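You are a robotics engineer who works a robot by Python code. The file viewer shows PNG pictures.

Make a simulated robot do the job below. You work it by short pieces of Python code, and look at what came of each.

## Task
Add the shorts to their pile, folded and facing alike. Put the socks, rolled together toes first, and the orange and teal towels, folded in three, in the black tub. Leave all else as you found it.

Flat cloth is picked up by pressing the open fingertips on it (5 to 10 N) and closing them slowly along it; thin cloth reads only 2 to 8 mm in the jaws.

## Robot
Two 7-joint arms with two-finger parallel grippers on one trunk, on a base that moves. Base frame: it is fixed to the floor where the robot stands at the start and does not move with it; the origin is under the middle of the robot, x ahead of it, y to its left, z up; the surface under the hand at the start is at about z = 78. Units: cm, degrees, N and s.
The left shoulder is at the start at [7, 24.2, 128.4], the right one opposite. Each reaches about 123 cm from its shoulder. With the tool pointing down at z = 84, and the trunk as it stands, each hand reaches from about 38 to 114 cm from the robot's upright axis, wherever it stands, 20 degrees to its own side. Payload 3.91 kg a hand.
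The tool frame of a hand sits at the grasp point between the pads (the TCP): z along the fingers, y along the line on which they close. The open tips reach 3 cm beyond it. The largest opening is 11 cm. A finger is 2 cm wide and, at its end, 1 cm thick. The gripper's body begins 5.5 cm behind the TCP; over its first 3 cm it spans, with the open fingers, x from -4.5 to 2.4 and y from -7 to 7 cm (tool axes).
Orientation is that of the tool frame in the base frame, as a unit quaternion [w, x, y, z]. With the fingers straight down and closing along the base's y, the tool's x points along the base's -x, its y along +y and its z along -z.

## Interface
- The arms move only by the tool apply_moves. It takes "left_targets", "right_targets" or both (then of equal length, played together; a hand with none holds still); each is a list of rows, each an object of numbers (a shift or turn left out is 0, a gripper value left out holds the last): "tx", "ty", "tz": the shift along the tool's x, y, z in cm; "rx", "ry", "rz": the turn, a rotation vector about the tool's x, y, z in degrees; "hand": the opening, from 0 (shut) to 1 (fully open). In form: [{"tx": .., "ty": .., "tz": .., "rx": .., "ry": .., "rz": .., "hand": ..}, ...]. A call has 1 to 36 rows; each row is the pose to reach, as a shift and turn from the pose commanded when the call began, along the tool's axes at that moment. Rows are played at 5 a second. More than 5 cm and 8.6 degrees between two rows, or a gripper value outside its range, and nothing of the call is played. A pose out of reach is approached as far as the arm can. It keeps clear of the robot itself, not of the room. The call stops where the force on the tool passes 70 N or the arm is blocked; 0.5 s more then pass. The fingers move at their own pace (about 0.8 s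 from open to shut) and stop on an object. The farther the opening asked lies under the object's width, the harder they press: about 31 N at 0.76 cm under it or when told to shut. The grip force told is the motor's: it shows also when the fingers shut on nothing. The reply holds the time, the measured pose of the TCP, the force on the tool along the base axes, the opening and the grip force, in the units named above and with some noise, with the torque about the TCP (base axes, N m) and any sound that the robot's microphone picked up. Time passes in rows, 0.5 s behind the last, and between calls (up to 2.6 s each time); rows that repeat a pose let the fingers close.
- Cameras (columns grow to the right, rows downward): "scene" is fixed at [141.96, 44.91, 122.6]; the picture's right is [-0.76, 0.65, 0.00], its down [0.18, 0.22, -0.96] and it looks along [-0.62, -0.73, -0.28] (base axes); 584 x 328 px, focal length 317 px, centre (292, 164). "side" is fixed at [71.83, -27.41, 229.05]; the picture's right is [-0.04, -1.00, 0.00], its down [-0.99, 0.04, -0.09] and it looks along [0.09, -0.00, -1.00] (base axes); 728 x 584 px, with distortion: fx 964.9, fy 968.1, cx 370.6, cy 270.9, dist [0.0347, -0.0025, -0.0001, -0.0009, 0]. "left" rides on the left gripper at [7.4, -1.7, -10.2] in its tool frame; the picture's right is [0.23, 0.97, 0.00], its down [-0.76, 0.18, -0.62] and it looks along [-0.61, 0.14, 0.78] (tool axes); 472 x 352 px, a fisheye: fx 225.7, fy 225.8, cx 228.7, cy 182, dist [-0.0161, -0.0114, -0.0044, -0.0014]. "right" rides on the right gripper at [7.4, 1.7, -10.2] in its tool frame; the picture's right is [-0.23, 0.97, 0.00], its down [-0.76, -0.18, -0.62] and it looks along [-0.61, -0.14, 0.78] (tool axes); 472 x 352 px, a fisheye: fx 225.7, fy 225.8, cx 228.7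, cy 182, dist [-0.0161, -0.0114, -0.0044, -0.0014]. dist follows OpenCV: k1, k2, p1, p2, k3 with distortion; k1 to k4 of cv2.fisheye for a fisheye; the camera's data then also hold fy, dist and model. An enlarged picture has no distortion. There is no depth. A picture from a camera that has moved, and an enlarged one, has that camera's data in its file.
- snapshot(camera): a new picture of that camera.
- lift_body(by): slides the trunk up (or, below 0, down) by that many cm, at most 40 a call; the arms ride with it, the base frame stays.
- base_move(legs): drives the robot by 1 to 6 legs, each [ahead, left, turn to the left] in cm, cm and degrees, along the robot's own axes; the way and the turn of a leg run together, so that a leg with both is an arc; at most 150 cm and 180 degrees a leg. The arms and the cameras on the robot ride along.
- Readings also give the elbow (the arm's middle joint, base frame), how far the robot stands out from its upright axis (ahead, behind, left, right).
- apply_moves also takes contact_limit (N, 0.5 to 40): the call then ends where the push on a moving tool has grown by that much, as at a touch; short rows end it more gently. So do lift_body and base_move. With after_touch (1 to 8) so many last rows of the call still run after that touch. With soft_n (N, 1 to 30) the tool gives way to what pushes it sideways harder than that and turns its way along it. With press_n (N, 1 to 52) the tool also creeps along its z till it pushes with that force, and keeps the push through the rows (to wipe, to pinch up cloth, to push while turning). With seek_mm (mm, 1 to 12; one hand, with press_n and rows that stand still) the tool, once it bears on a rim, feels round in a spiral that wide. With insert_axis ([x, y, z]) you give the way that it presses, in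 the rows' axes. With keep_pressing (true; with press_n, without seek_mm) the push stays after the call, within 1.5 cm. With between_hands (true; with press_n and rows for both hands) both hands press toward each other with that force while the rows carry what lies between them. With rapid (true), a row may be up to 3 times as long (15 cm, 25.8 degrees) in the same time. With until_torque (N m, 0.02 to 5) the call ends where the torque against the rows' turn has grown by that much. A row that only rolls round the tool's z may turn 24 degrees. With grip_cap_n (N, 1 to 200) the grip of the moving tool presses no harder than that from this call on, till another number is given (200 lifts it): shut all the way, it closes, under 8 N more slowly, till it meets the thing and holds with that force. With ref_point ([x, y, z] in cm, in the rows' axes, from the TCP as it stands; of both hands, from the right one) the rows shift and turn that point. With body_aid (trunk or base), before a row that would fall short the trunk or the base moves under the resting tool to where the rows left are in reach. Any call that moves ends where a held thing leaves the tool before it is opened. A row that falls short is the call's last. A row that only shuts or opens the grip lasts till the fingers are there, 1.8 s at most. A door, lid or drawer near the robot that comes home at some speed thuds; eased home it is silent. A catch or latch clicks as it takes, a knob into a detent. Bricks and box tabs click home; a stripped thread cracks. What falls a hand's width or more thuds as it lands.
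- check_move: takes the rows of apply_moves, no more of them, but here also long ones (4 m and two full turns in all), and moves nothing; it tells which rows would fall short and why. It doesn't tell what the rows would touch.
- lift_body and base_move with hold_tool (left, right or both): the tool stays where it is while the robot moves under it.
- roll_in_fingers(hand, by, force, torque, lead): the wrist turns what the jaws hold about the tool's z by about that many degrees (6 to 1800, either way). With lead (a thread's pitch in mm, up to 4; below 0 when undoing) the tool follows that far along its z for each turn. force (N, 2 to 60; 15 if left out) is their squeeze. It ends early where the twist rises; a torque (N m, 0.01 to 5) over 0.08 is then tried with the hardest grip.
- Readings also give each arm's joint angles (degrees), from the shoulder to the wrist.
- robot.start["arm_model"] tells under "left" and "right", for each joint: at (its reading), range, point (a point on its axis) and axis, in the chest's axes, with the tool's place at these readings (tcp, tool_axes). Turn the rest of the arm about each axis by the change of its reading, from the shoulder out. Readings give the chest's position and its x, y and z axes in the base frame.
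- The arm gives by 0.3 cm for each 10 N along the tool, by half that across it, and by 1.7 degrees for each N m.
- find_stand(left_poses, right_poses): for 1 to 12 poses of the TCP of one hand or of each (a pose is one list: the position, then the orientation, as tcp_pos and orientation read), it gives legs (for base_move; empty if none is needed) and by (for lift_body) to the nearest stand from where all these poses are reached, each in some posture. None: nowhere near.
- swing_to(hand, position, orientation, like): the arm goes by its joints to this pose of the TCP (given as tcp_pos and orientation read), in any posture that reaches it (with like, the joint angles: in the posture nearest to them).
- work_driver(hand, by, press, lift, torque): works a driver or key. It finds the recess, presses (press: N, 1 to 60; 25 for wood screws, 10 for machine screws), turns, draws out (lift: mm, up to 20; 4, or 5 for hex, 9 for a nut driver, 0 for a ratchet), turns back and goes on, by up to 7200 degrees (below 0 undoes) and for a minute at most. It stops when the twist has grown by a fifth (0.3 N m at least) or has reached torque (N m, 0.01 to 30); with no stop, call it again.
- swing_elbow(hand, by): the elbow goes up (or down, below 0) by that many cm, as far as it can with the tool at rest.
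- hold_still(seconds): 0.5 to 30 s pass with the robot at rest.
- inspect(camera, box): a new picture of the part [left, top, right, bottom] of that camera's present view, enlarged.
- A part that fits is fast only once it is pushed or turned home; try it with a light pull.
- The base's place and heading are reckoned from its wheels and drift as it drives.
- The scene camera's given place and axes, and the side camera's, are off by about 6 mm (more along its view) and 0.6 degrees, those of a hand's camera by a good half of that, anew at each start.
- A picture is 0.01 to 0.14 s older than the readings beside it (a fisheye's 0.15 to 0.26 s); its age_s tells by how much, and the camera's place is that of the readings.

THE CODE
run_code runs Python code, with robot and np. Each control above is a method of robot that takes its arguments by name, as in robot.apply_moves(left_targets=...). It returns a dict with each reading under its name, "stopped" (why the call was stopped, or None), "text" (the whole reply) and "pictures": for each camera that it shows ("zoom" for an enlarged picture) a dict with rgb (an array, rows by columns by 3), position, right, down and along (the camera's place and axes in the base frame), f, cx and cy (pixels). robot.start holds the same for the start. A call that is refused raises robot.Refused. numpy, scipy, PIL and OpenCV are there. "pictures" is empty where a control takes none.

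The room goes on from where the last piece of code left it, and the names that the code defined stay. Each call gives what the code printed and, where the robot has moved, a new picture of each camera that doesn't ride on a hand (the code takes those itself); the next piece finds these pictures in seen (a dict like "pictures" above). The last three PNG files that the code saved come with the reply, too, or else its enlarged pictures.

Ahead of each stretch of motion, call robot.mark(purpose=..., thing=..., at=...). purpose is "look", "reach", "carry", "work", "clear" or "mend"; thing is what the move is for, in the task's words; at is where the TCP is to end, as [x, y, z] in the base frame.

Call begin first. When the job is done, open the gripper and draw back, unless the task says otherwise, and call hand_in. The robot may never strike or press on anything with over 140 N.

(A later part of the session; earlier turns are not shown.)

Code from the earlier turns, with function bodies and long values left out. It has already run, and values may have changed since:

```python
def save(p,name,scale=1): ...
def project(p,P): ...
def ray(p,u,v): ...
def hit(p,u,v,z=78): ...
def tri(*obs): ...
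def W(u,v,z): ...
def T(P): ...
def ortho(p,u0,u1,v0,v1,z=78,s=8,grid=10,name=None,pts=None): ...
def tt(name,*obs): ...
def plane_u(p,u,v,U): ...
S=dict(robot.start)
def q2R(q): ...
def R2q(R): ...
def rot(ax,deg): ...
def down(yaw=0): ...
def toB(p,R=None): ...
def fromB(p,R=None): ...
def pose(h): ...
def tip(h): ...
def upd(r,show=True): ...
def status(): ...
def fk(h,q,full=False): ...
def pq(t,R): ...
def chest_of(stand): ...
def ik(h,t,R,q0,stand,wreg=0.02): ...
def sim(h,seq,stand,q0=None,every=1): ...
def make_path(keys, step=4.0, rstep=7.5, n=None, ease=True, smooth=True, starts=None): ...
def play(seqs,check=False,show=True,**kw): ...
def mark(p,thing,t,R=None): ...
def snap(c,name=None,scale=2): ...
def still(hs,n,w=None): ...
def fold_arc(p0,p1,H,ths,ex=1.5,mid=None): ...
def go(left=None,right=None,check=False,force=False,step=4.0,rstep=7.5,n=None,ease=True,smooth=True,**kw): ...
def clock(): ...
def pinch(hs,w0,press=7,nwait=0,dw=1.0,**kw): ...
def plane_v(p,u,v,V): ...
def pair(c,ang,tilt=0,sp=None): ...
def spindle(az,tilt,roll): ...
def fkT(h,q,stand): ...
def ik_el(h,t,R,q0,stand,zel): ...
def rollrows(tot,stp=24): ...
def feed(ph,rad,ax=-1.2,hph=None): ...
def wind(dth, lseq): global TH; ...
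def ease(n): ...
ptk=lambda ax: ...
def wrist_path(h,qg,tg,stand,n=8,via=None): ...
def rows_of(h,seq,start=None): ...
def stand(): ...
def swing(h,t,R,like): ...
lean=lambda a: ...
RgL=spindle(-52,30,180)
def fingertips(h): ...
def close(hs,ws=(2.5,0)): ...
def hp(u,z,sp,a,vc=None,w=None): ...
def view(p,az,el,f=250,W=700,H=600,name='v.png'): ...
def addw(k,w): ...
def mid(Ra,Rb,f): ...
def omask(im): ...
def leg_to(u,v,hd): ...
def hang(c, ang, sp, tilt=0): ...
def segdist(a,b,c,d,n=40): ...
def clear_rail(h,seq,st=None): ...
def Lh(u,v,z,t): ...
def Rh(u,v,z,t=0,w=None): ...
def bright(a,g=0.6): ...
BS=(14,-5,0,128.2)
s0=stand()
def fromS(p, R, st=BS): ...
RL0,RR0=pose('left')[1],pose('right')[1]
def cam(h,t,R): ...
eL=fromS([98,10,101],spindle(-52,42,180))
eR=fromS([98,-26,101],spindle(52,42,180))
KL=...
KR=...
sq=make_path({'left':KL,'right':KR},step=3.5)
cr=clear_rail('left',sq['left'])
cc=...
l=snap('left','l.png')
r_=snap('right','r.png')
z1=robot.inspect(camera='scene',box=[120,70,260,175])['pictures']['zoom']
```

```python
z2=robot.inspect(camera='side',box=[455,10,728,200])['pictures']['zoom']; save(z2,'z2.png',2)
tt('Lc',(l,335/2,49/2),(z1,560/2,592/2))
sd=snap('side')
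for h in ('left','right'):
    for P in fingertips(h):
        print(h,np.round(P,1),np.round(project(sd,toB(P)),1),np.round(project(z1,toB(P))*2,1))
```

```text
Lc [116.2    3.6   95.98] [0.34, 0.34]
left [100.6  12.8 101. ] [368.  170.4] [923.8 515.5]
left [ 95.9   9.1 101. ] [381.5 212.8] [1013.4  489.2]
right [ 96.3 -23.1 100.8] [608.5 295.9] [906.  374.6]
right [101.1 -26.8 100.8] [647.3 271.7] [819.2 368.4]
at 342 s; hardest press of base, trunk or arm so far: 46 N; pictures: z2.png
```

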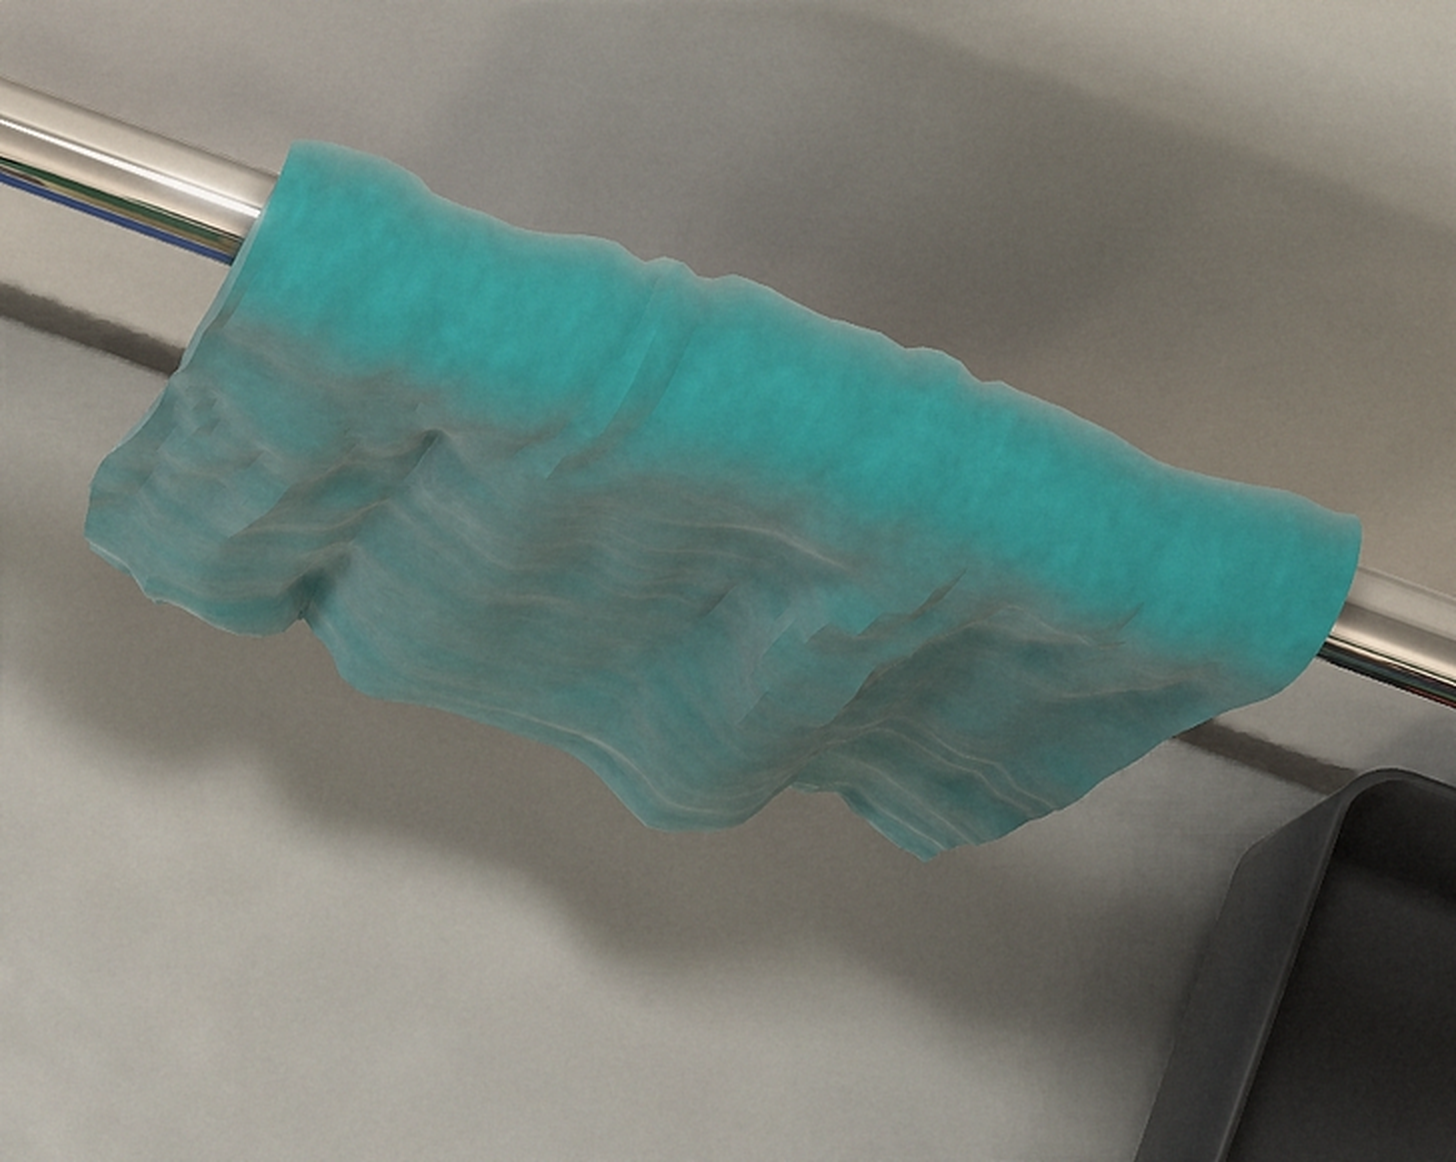

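```python
CL=T(tt('Lc',(l,335/2,49/2),(z1,560/2,592/2),(z2,88/2,540/2)))
CR=T(tt('Rc',(r_,624/2,66/2),(z2,927/2,861/2)))
print(np.round(project(z1,toB(CR))*2))
tt('L back',(l,319/2,13/2),(z1,498/2,563/2))
tt('R back',(r_,671/2,13/2),(z1,512/2,462/2))
for x,y in ((150,598),(245,635),(303,618),(370,697),(660,828),(795,787),(838,797)): print(T(hit(z2,x/2,y/2,96)))
```

```text
Lc [116.31   3.41  95.89] [0.4, 0.31, 0.13]
Rc [116.41 -20.36  95.6 ] [0.17, 0.17]
[568. 490.]
L back [118.85   3.02  97.43] [0.33, 0.33]
R back [119.9  -21.02  98.05] [0.9, 0.9]
[115.48   1.24  96.  ]
[115.45  -1.43  96.  ]
[116.42  -2.69  96.  ]
[115.06  -5.06  96.  ]
[114.49 -13.35  96.  ]
[116.78 -16.28  96.  ]
[116.94 -17.42  96.  ]
at 342 s; hardest press of base, trunk or arm so far: 46 N; pictures: none, as the robot has not moved
```

```python
RtL,RtR=spindle(-62,30,180),spindle(62,30,180)
EL=np.array([116.2,3.4,98.2]); ER=np.array([116.3,-20.5,97.9])
preL=EL-3.5*RtL[:,2]; preR=ER-3.5*RtR[:,2]
KL=[([108,10.5,101.5],mid(pose('left')[1],RtL,0.65),3.2),(preL,RtL,2.6)]
KR=[([108,-26.5,101.2],mid(pose('right')[1],RtR,0.65),3.2),(preR,RtR,2.6)]
sq=make_path({'left':KL+[(EL+3.3*RtL[:,2],RtL)],'right':KR+[(ER+3.3*RtR[:,2],RtR)]},step=3)
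for h in ('left','right'): sim(h,sq[h],stand(),every=4); print(min(clear_rail(h,sq[h])))
mark('reach','teal towel',EL+3.3*RtL[:,2],RtL)
go(left=KL,right=KR,step=3)
l1,r1=l,r_
l=snap('left','l.png'); r_=snap('right','r.png')
z2b=robot.inspect(camera='side',box=[400,10,728,220])['pictures']['zoom']; save(z2b,'z2.png',2)
```

```text
left 0 [ 99.  11. 101.] [  94.   52. -109.  106.  -95.   25.    3.] err 0.0 0.0 elbow [ 58.  61. 129.]
left 4 [109.  10. 101.] [ 80.  46. -91.  89. -69.  30. -34.] err 0.0 0.0 elbow [ 61.  57. 121.]
left 8 [117.   3.  98.] [ 74.  35. -83.  73. -62.  33. -48.] err 0.0 0.0 elbow [ 66.  48. 115.]
left 10 [118.   1.  97.] [ 73.  32. -83.  71. -62.  32. -49.] err 0.0 0.0 elbow [ 68.  46. 114.]
13.1
right 0 [100. -25. 101.] [  94.   57. -109.  105.  -83.   26.  -11.] err 0.0 0.0 elbow [ 55. -72. 129.]
right 4 [109. -26. 101.] [ 79.  52. -90.  88. -60.  32. -45.] err 0.0 0.0 elbow [ 58. -69. 121.]
right 8 [117. -21.  98.] [ 74.  41. -83.  73. -54.  36. -57.] err 0.0 0.0 elbow [ 64. -61. 116.]
right 10 [118. -18.  96.] [ 73.  38. -83.  70. -54.  35. -57.] err 0.0 0.0 elbow [ 65. -59. 115.]
13.4
t 345.1 stopped None base [11.39, -9.79, -23.1]
  left tip [114.76   6.02  99.91] z [ 0.41 -0.76 -0.5 ] x [ 0.24 -0.44  0.87] F [0.48 0.65 1.1 ] w 2.51 g 0.2 q [77.4, 39.3, -87.4, 79.1, -58.7, 30.7, -47.7]
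  right tip [114.87 -23.19  99.65] z [ 0.4   0.77 -0.5 ] x [0.24 0.44 0.87] F [-0.03  0.32  0.3 ] w 2.51 g 0.1 q [76.7, 45.3, -86.7, 78.0, -50.9, 34.4, -57.1]
  > left joints allow a turn about the tool's z of: [130.0, -290.0]
  > right joints allow a turn about the tool's z of: [280.0, -120.0]
  > hardest press of base, trunk or arm so far: 46 N
at 345 s; hardest press of base, trunk or arm so far: 46 N; pictures: scene, side, l.png, r.png, z2.png
```

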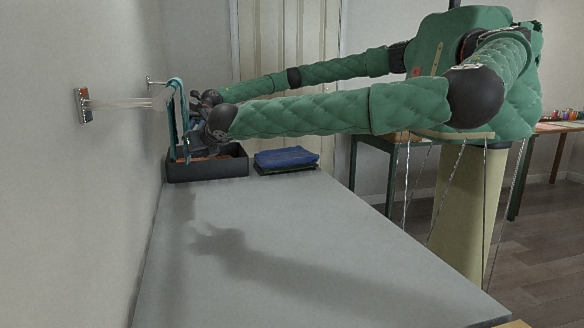

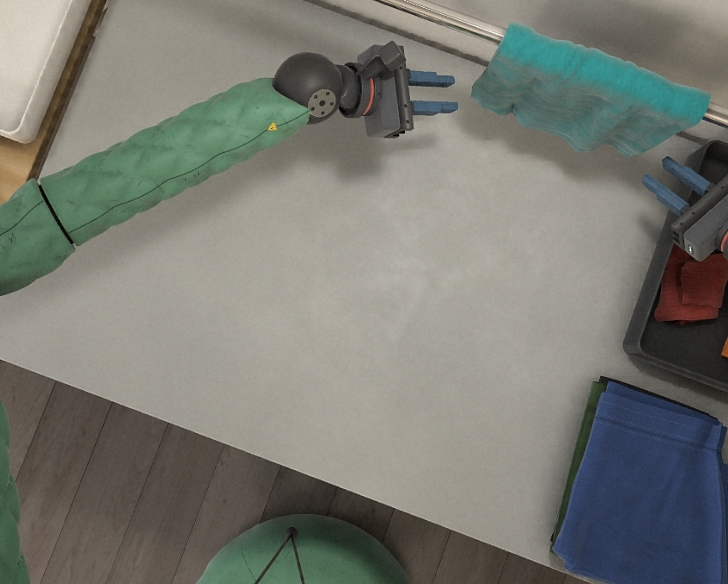

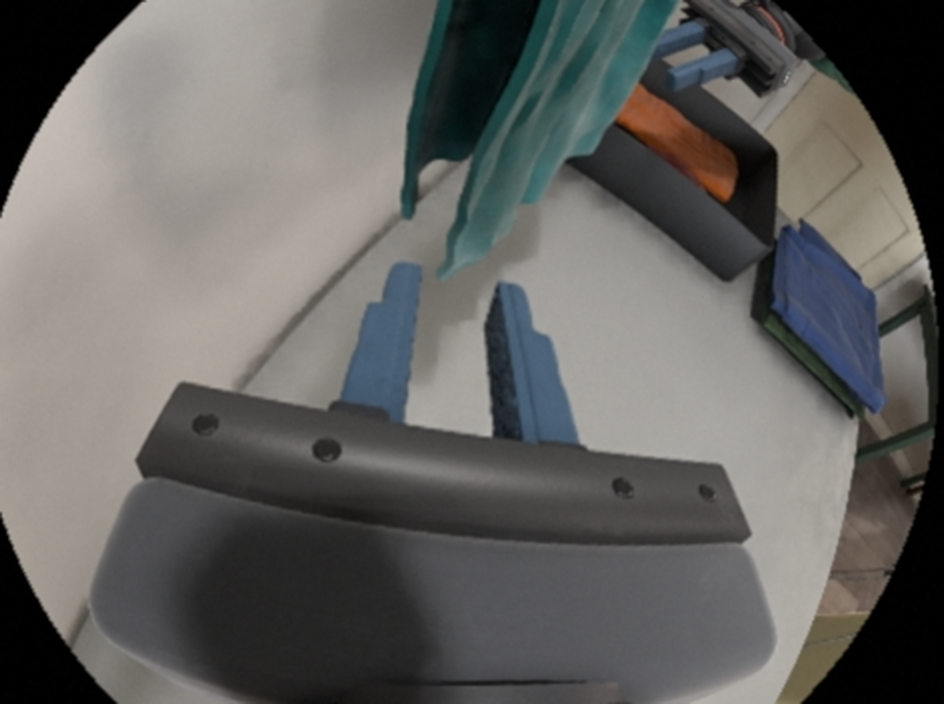

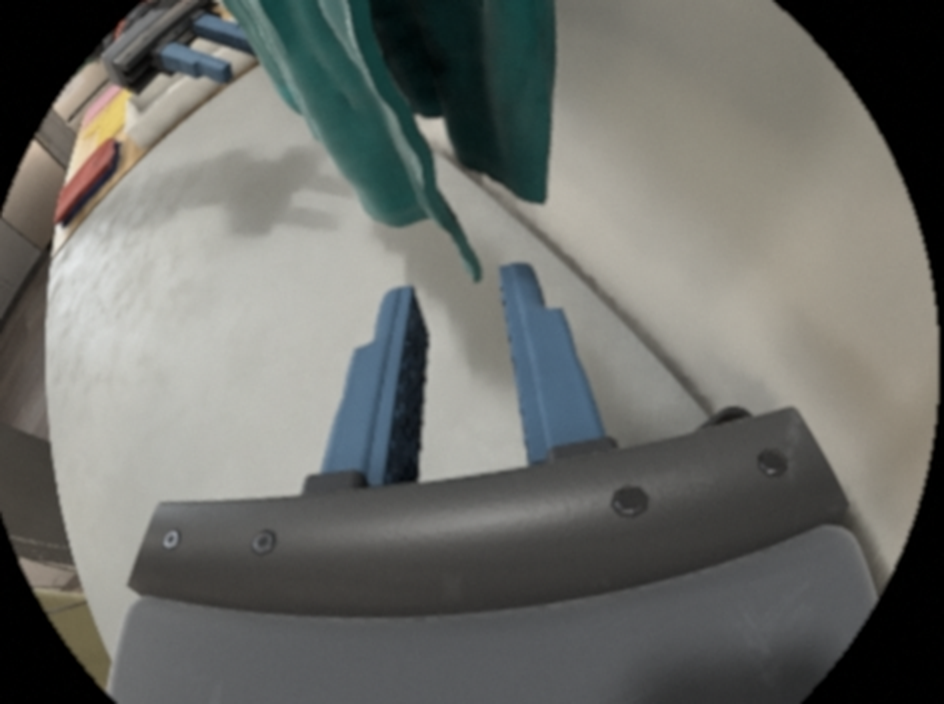

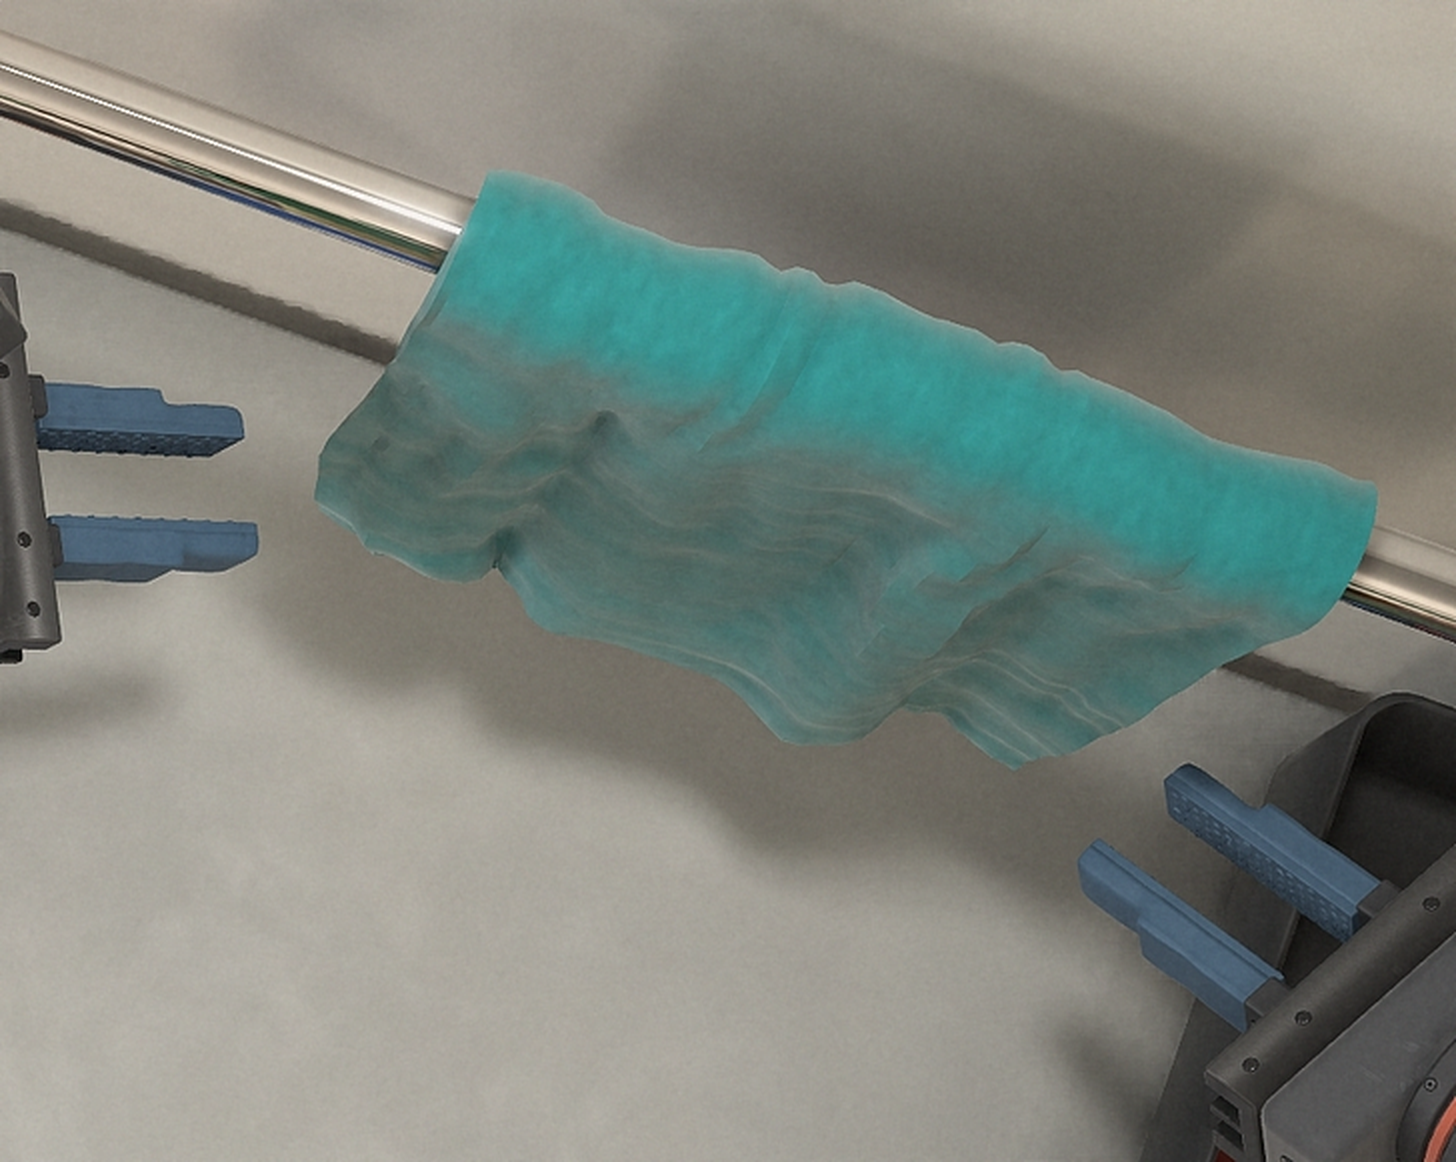

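```python
for h,nm,obs in (('left','front',((l1,335/2,49/2),(l,441/2,279/2))),('left','back',((l1,319/2,13/2),(l,406/2,218/2))),('right','front',((r1,624/2,66/2),(r_,477/2,281/2))),('right','back',((r1,671/2,13/2),(r_,541/2,203/2)))):
    X=T(tt(h+nm,*obs)); R=pose(h)[1]; print('   tool',np.round(R.T@(X-tip(h)),2))
# where the told fingertips project, to see the camera's bias
for h,p in (('left',l),('right',r_)):
    R=pose(h)[1]; w=S[h+'_grip_width']
    print(h,[np.round(2*project(p,toB(tip(h)+R@np.array([1.0,s*w/2,0])))) for s in (-1,1)])
```

```text
leftfront [116.66   3.11  95.1 ] [0.14, 0.14]
   tool [-2.42 -0.32  5.4 ]
leftback [119.46   2.46  96.61] [0.19, 0.19]
   tool [-0.16 -2.48  6.29]
rightfront [116.64 -20.55  95.44] [0.16, 0.16]
   tool [-2.07  0.35  4.84]
rightback [119.84 -21.46  99.09] [0.14, 0.14]
   tool [1.45 3.6  3.61]
left [array([427., 263.]), array([502., 278.])]
right [array([414., 275.]), array([489., 260.])]
at 345 s; hardest press of base, trunk or arm so far: 46 N; pictures: none, as the robot has not moved
```

```python
gL=tip('left')+7.1*RtL[:,2]-0.1*RtL[:,1]; gR=tip('right')+6.9*RtR[:,2]
go(left=[(gL,RtL)],right=[(gR,RtR)],step=1.8)
close(('left','right'),ws=(1.2,0))
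l=snap('left','l.png'); r_=snap('right','r.png')
z2b=robot.inspect(camera='side',box=[400,10,728,220])['pictures']['zoom']; save(z2b,'z2.png',2)
```

```text
t 346.7 stopped None base [11.39, -9.79, -23.1]
  left tip [117.75   0.66  96.39] z [ 0.4  -0.76 -0.5 ] x [ 0.24 -0.44  0.86] F [0.42 0.29 1.  ] w 2.51 g 0.1 q [75.3, 32.4, -86.8, 71.9, -58.9, 29.9, -49.5]
  right tip [117.71 -17.93  96.11] z [ 0.41  0.76 -0.5 ] x [0.23 0.44 0.87] F [-0.03  0.32 -0.2 ] w 2.51 g 0.1 q [74.9, 39.0, -86.6, 72.5, -51.9, 32.2, -57.7]
  > left joints allow a turn about the tool's z of: [120.0, -290.0]
  > right joints allow a turn about the tool's z of: [290.0, -120.0]
  > hardest press of base, trunk or arm so far: 46 N
t 352.6 stopped None base [11.39, -9.79, -23.1]
  left tip [117.75   0.67  96.41] z [ 0.41 -0.77 -0.5 ] x [ 0.23 -0.44  0.87] F [0.94 0.84 1.1 ] w 0.42 g 7.7 q [75.1, 32.4, -86.5, 71.9, -58.8, 29.9, -49.9]
  right tip [117.76 -17.95  96.15] z [ 0.41  0.76 -0.5 ] x [0.23 0.44 0.87] F [ 0.1   0.26 -0.4 ] w 0.42 g 4.8 q [74.8, 38.9, -86.4, 72.3, -51.7, 32.5, -57.9]
  > left joints allow a turn about the tool's z of: [120.0, -290.0]
  > right joints allow a turn about the tool's z of: [290.0, -120.0]
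  > hardest press of base, trunk or arm so far: 46 N
at 353 s; hardest press of base, trunk or arm so far: 46 N; pictures: scene, side, l.png, r.png, z2.png
```

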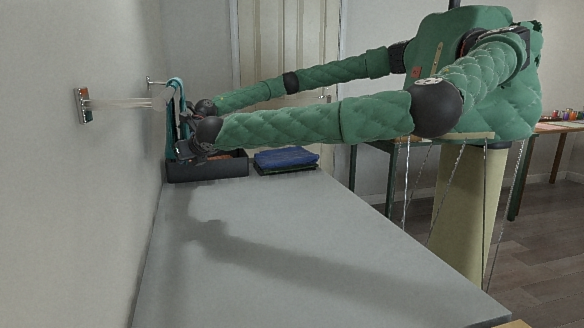

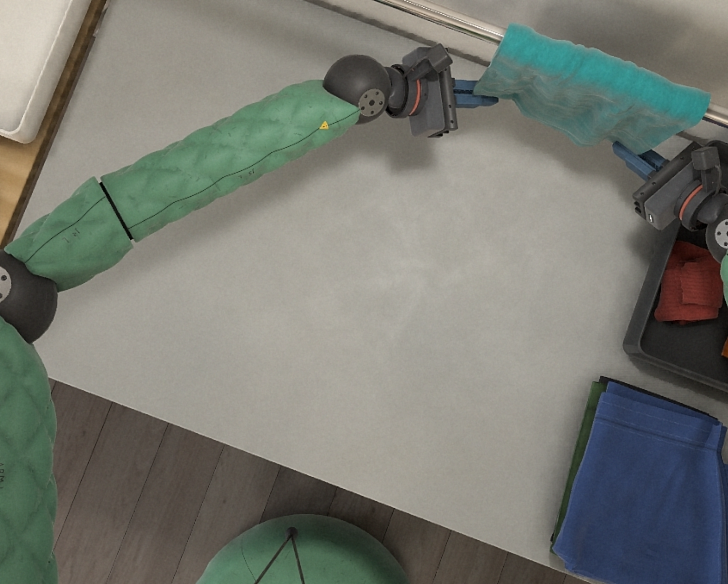

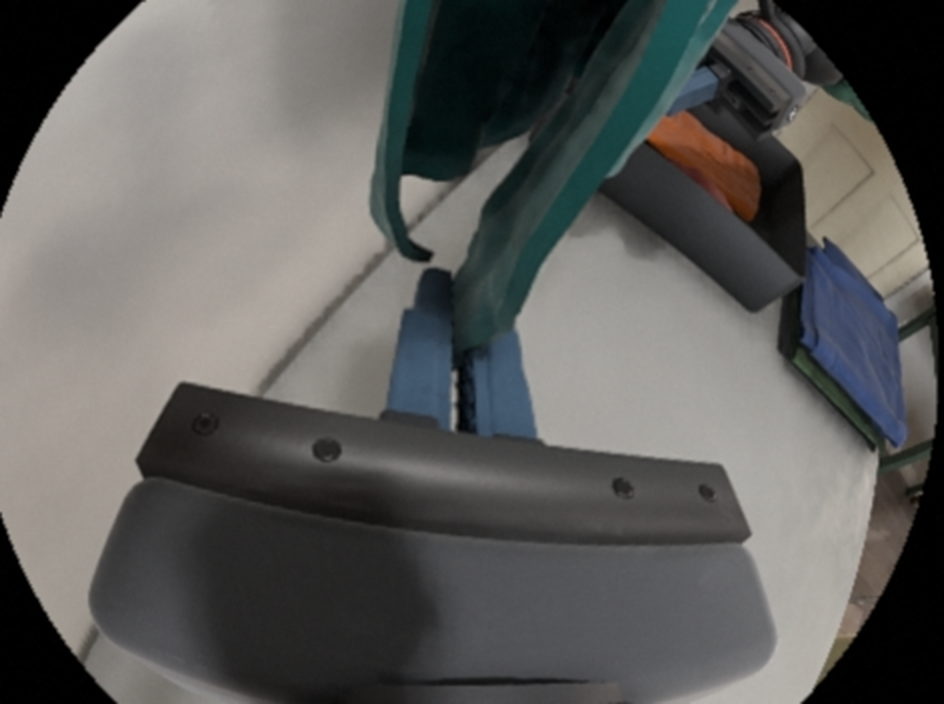

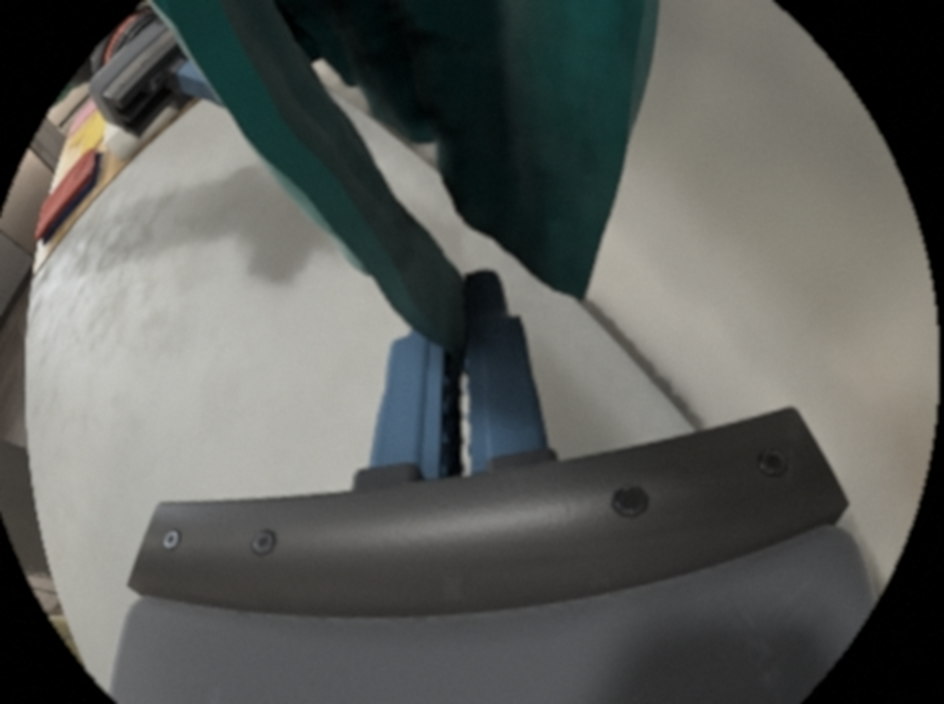

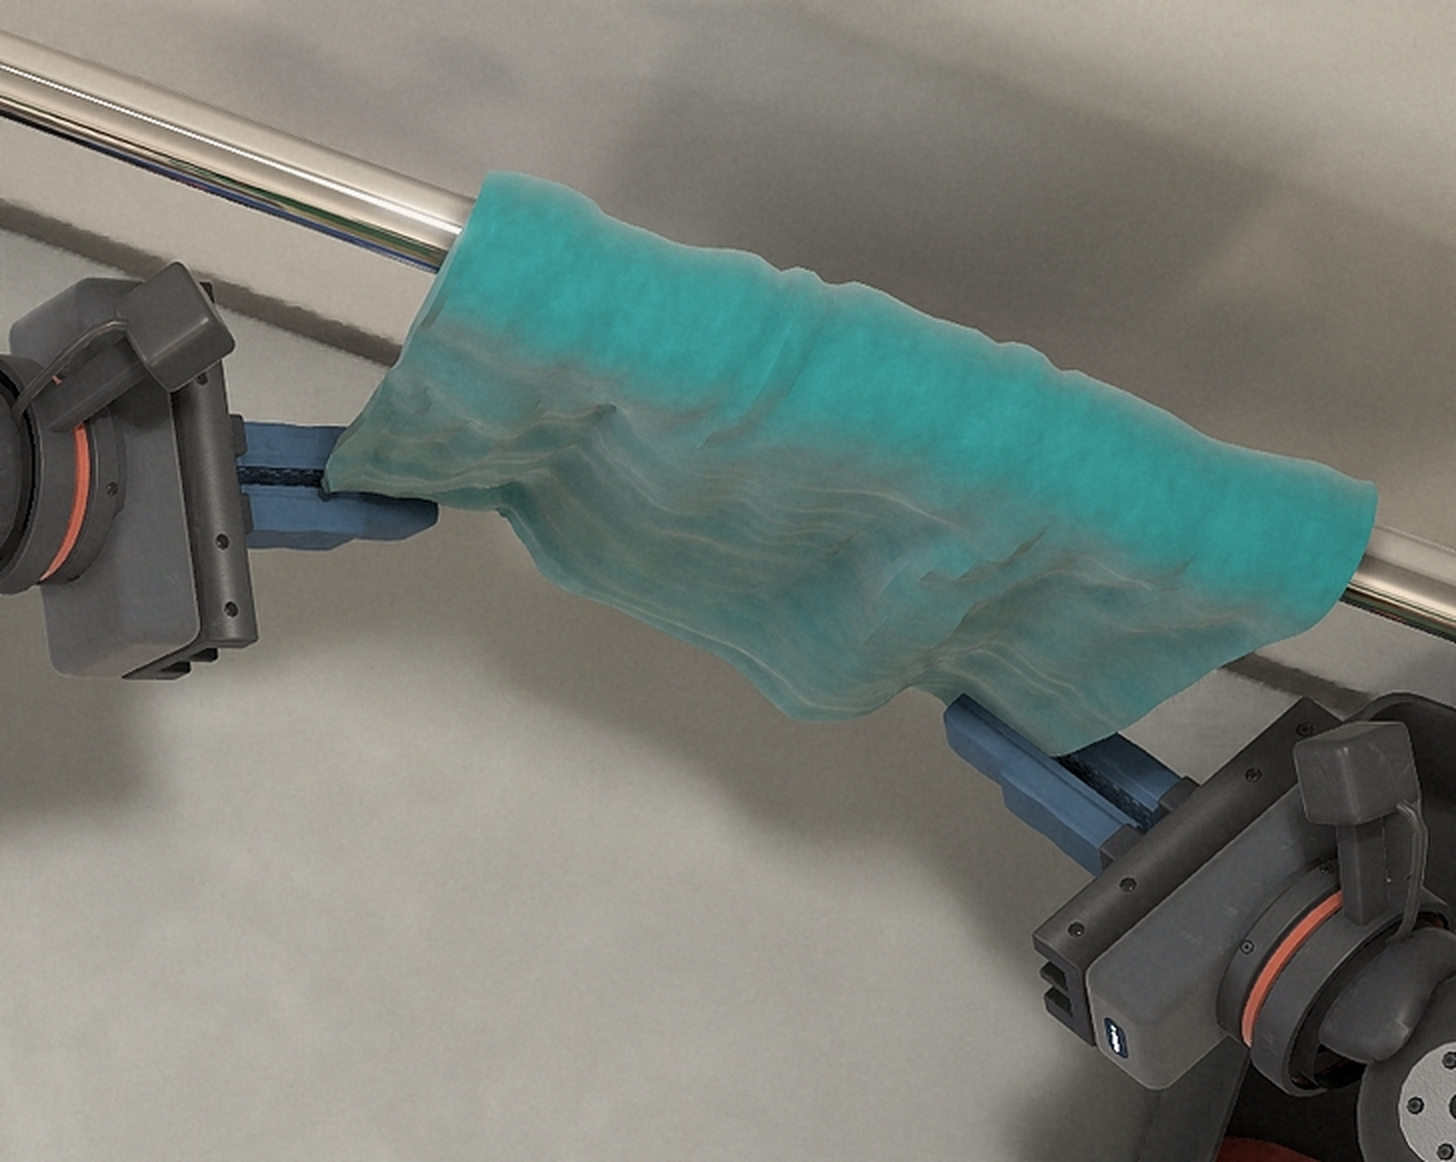

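```python
r=robot.snapshot(camera='left'); print([k for k in r.keys()]); print(r['text'])
```

```text
['stopped', 'text', 'taken', 'pictures']
taken
at 353 s; hardest press of base, trunk or arm so far: 46 N; pictures: none, as the robot has not moved
```

```python
VT=-8.65
ks=[addw(k,0) for k in (hp(104,100.5,19.6,15,VT),hp(92,111,20.2,40,VT),hp(70,117,20.4,60,VT))]
mark('carry','teal towel',ks[-1][0][0],ks[-1][0][1])
go(left=[k[0] for k in ks],right=[k[1] for k in ks],step=3.0)
l=snap('left','l.png');r_=snap('right')
z1=robot.inspect(camera='scene',box=[240,60,400,230])['pictures']['zoom']; save(z1,'z1.png',2)
z2=robot.inspect(camera='side',box=[220,300,620,520])['pictures']['zoom']; save(z2,'z2.png',1.5)
```

```text
t 357.2 stopped None base [11.39, -9.79, -23.1]
  left tip [ 70.05   1.43 116.97] z [-0.17 -0.68 -0.72] x [ 0.9  -0.39  0.16] F [-0.54 -0.02 -0.4 ] w 0.42 g 6.3 q [114.1, 53.9, -111.4, 128.8, -48.3, 45.4, 28.0]
  right tip [ 69.94 -18.74 116.93] z [-0.16  0.68 -0.71] x [0.9  0.39 0.17] F [ 0.01  0.22 -0.8 ] w 0.42 g 3.9 q [116.8, 64.6, -114.3, 129.4, -46.3, 52.3, 20.7]
  > left joints allow a turn about the tool's z of: [210.0, -180.0]
  > right joints allow a turn about the tool's z of: [170.0, -200.0]
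  > hardest press of base, trunk or arm so far: 46 N
at 358 s; hardest press of base, trunk or arm so far: 46 N; pictures: scene, side, l.png, z1.png, z2.png
```

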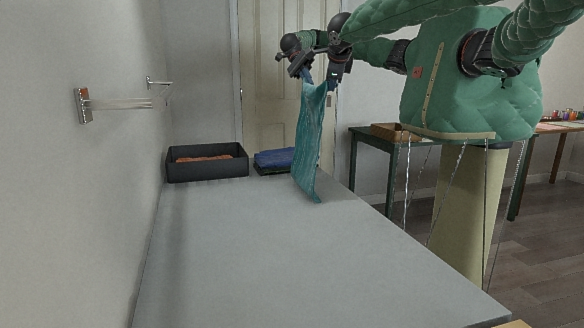

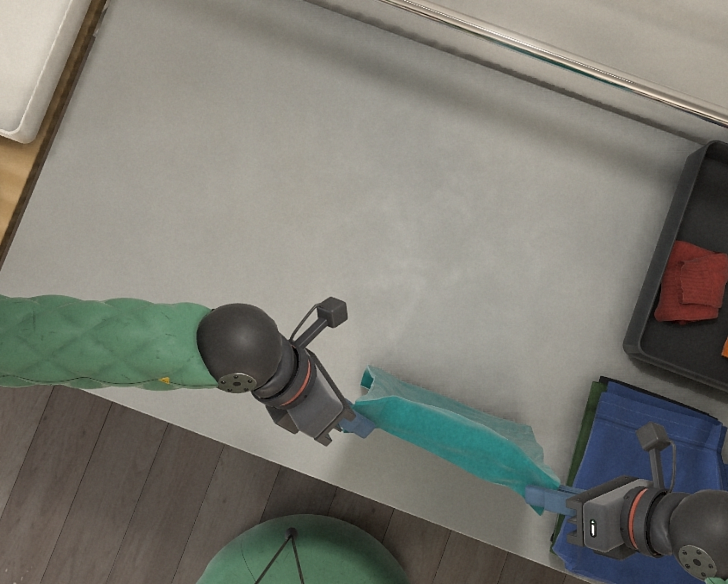

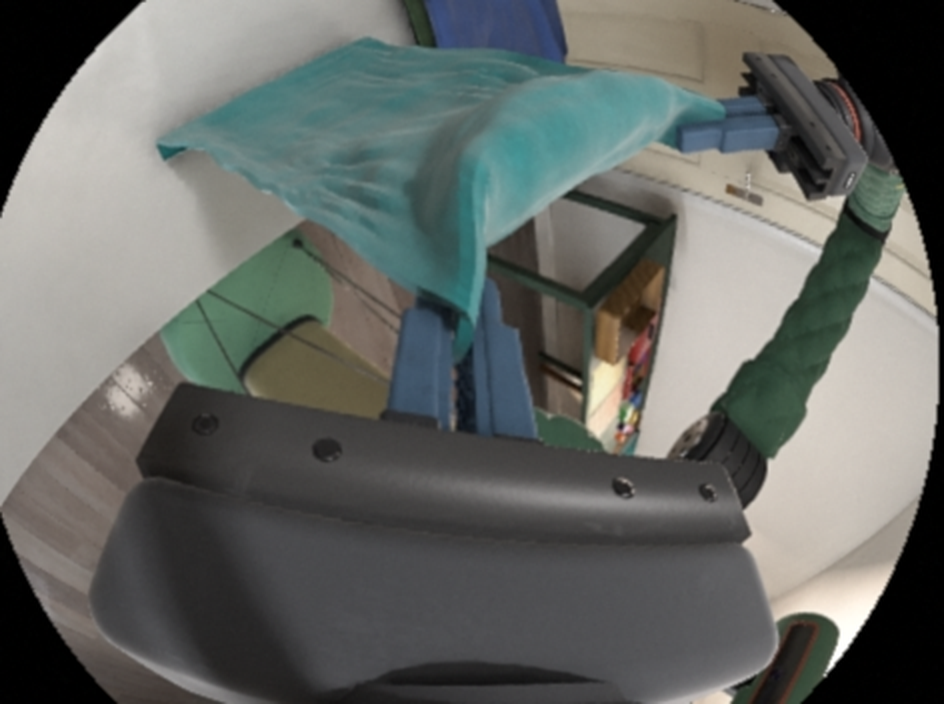

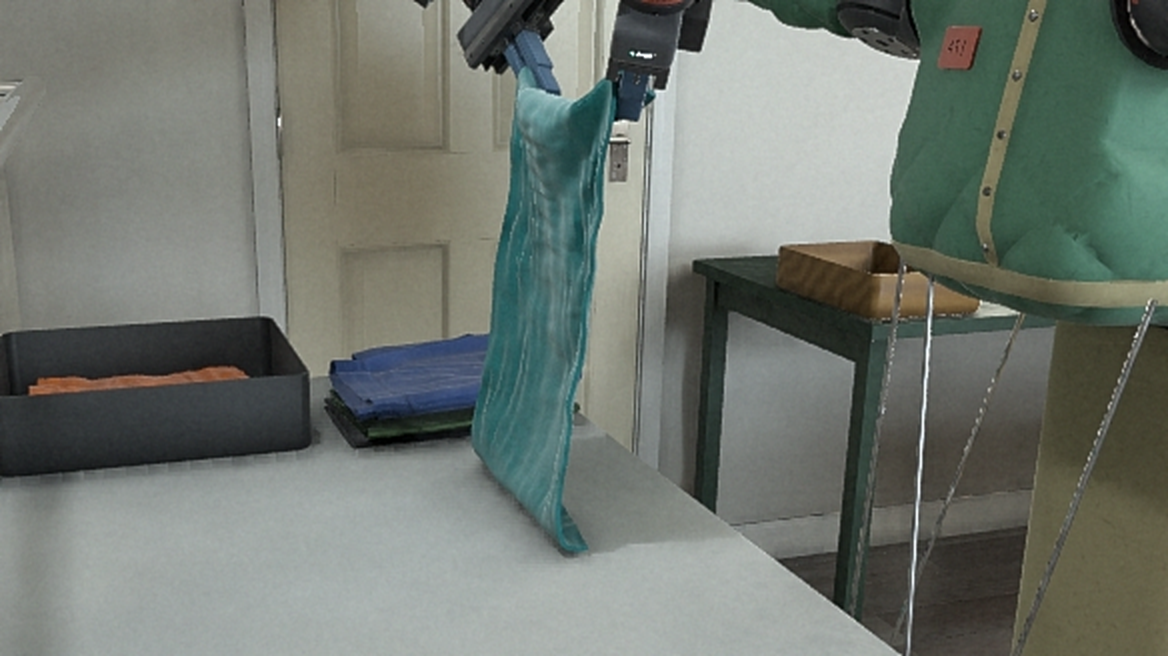

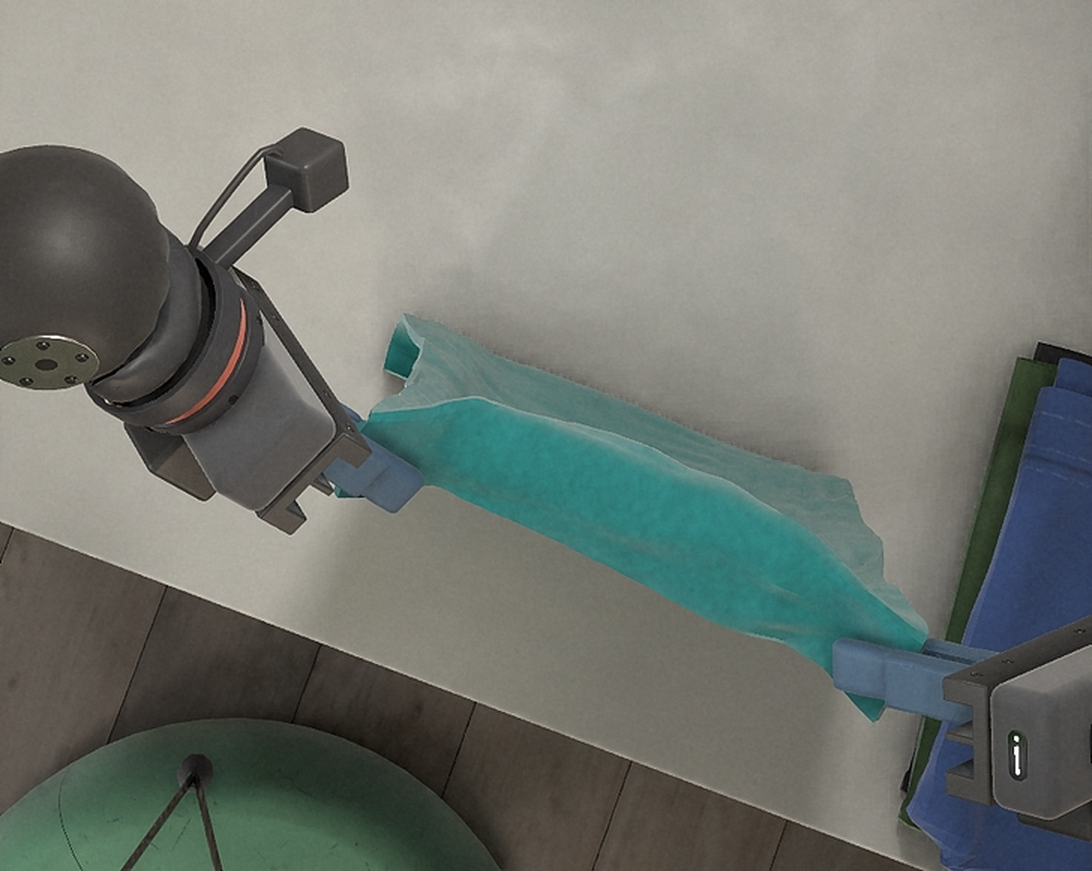

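```python
VT=1.8
ks=[hp(69.5,120.3,20.5,60,-7),hp(68.5,120.8,20.7,60,-2),hp(68,120.5,20.7,60,VT)]
mark('carry','teal towel',ks[-1][0][0],ks[-1][0][1])
go(left=[k[0] for k in ks],right=[k[1] for k in ks],step=1.6)
z1=robot.inspect(camera='scene',box=[240,60,400,230])['pictures']['zoom']; save(z1,'z1.png',2)
z2=robot.inspect(camera='side',box=[150,270,550,490])['pictures']['zoom']; save(z2,'z2.png',1.5)
```

```text
t 361.4 stopped None base [11.39, -9.79, -23.1]
  left tip [ 67.93  12.13 120.41] z [-0.16 -0.69 -0.71] x [ 0.9  -0.39  0.17] F [-0.32 -1.77  0.5 ] w 0.42 g 6.9 q [117.0, 67.6, -109.9, 130.4, -44.3, 56.7, 21.2]
  right tip [ 67.93  -8.63 120.49] z [-0.17  0.68 -0.71] x [0.9  0.4  0.16] F [-0.02  2.06 -1.1 ] w 0.42 g 5.4 q [118.7, 53.8, -111.8, 130.9, -45.6, 44.7, 30.4]
  > left joints allow a turn about the tool's z of: [200.0, -170.0]
  > right joints allow a turn about the tool's z of: [180.0, -220.0]
  > hardest press of base, trunk or arm so far: 46 N
at 362 s; hardest press of base, trunk or arm so far: 46 N; pictures: scene, side, z1.png, z2.png
```

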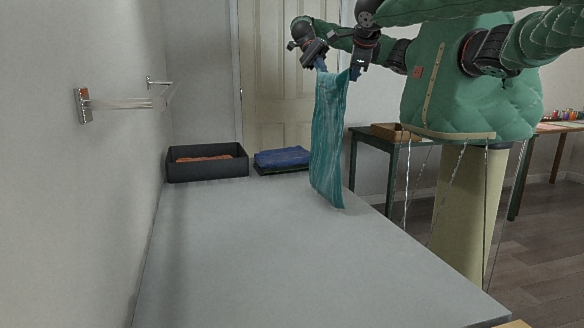

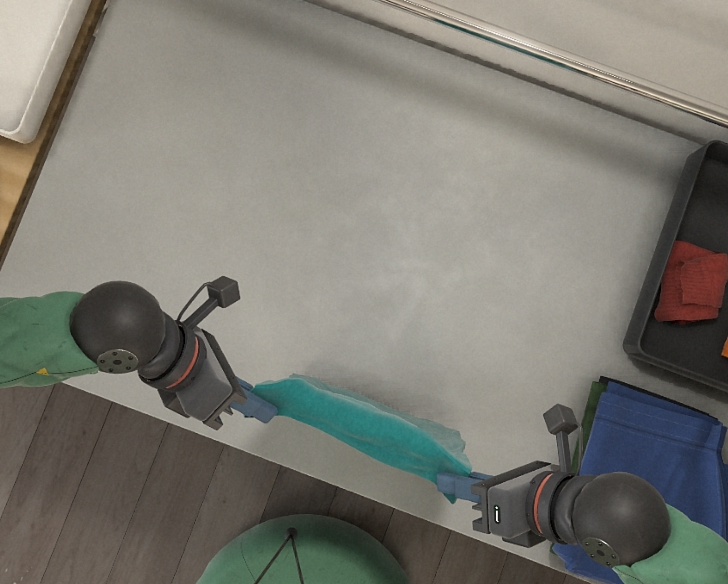

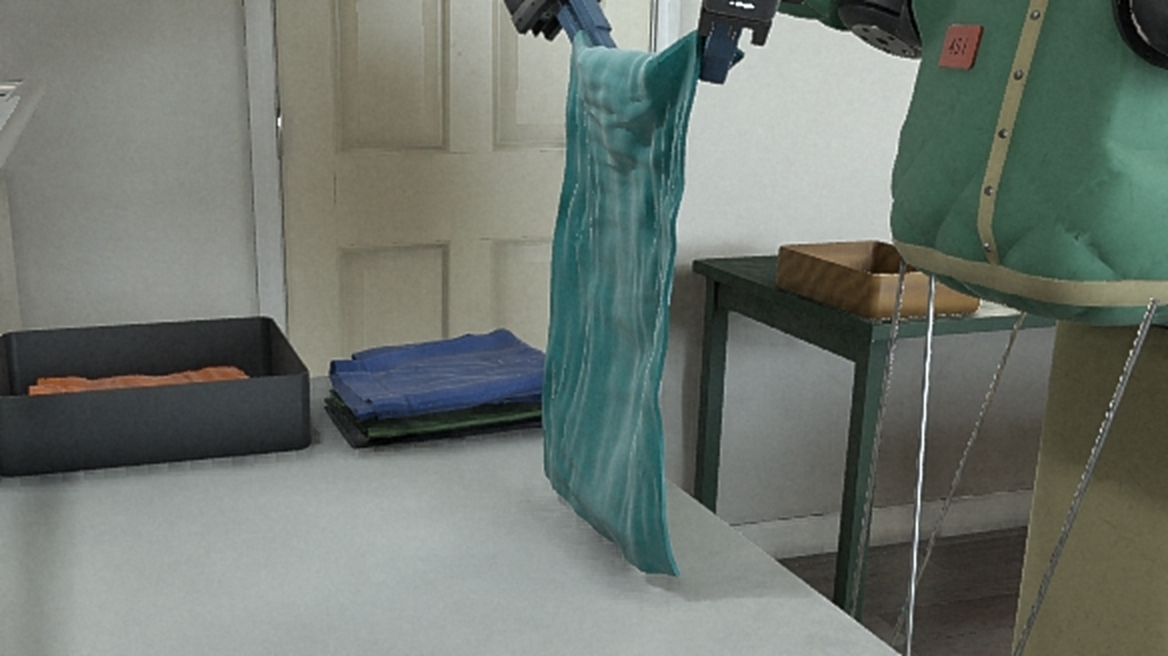

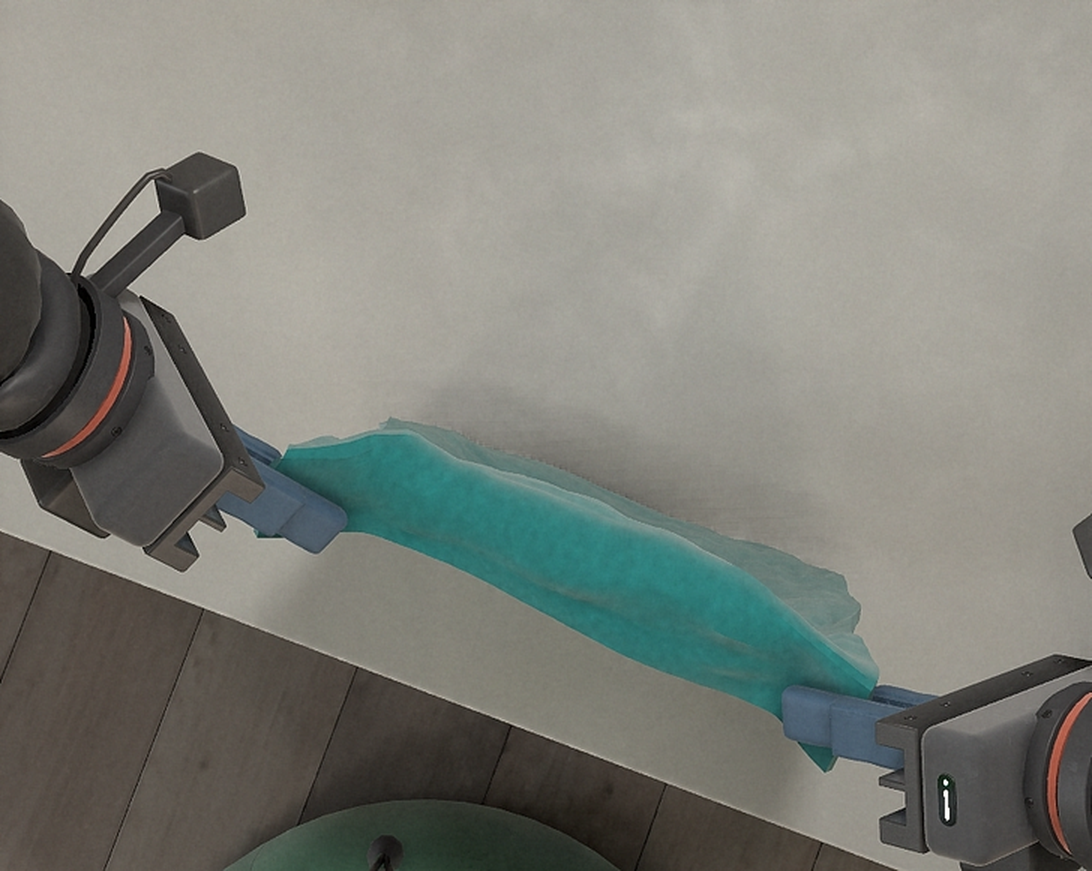

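```python
ks=[hp(71.5,118.7,20.4,60,VT),hp(77,114.6,20.4,60,VT),hp(90.5,102.3,20.4,60,VT),hp(102.5,90.5,20.4,60,VT),hp(103,86.5,20.4,60,VT),hp(96,84,20.4,60,VT)]
mark('work','teal towel',ks[-1][0][0],ks[-1][0][1])
go(left=[k[0] for k in ks],right=[k[1] for k in ks],step=2.5)
sd=snap('side'); ortho(sd,58,120,-34,24,z=78.5,s=14,grid=5,name='o.png')
z1=robot.inspect(camera='scene',box=[190,140,380,250])['pictures']['zoom']; save(z1,'z1.png',2)
```

```text
t 368.1 stopped None base [11.39, -9.79, -23.1]
  left tip [95.91 12.06 84.  ] z [-0.17 -0.68 -0.71] x [ 0.9  -0.39  0.16] F [-0.84  0.18 -0.2 ] w 0.42 g 6.7 q [83.6, 42.8, -110.8, 83.9, -41.6, 52.3, -13.5]
  right tip [96.08 -8.36 84.1 ] z [-0.16  0.69 -0.71] x [0.9  0.39 0.17] F [ 0.16  0.39 -0.5 ] w 0.42 g 4.9 q [83.5, 35.3, -110.7, 84.8, -43.6, 45.6, -6.0]
  > left joints allow a turn about the tool's z of: [170.0, -210.0]
  > right joints allow a turn about the tool's z of: [210.0, -180.0]
  > hardest press of base, trunk or arm so far: 46 N
at 368 s; hardest press of base, trunk or arm so far: 46 N; pictures: scene, side, o.png, z1.png
```

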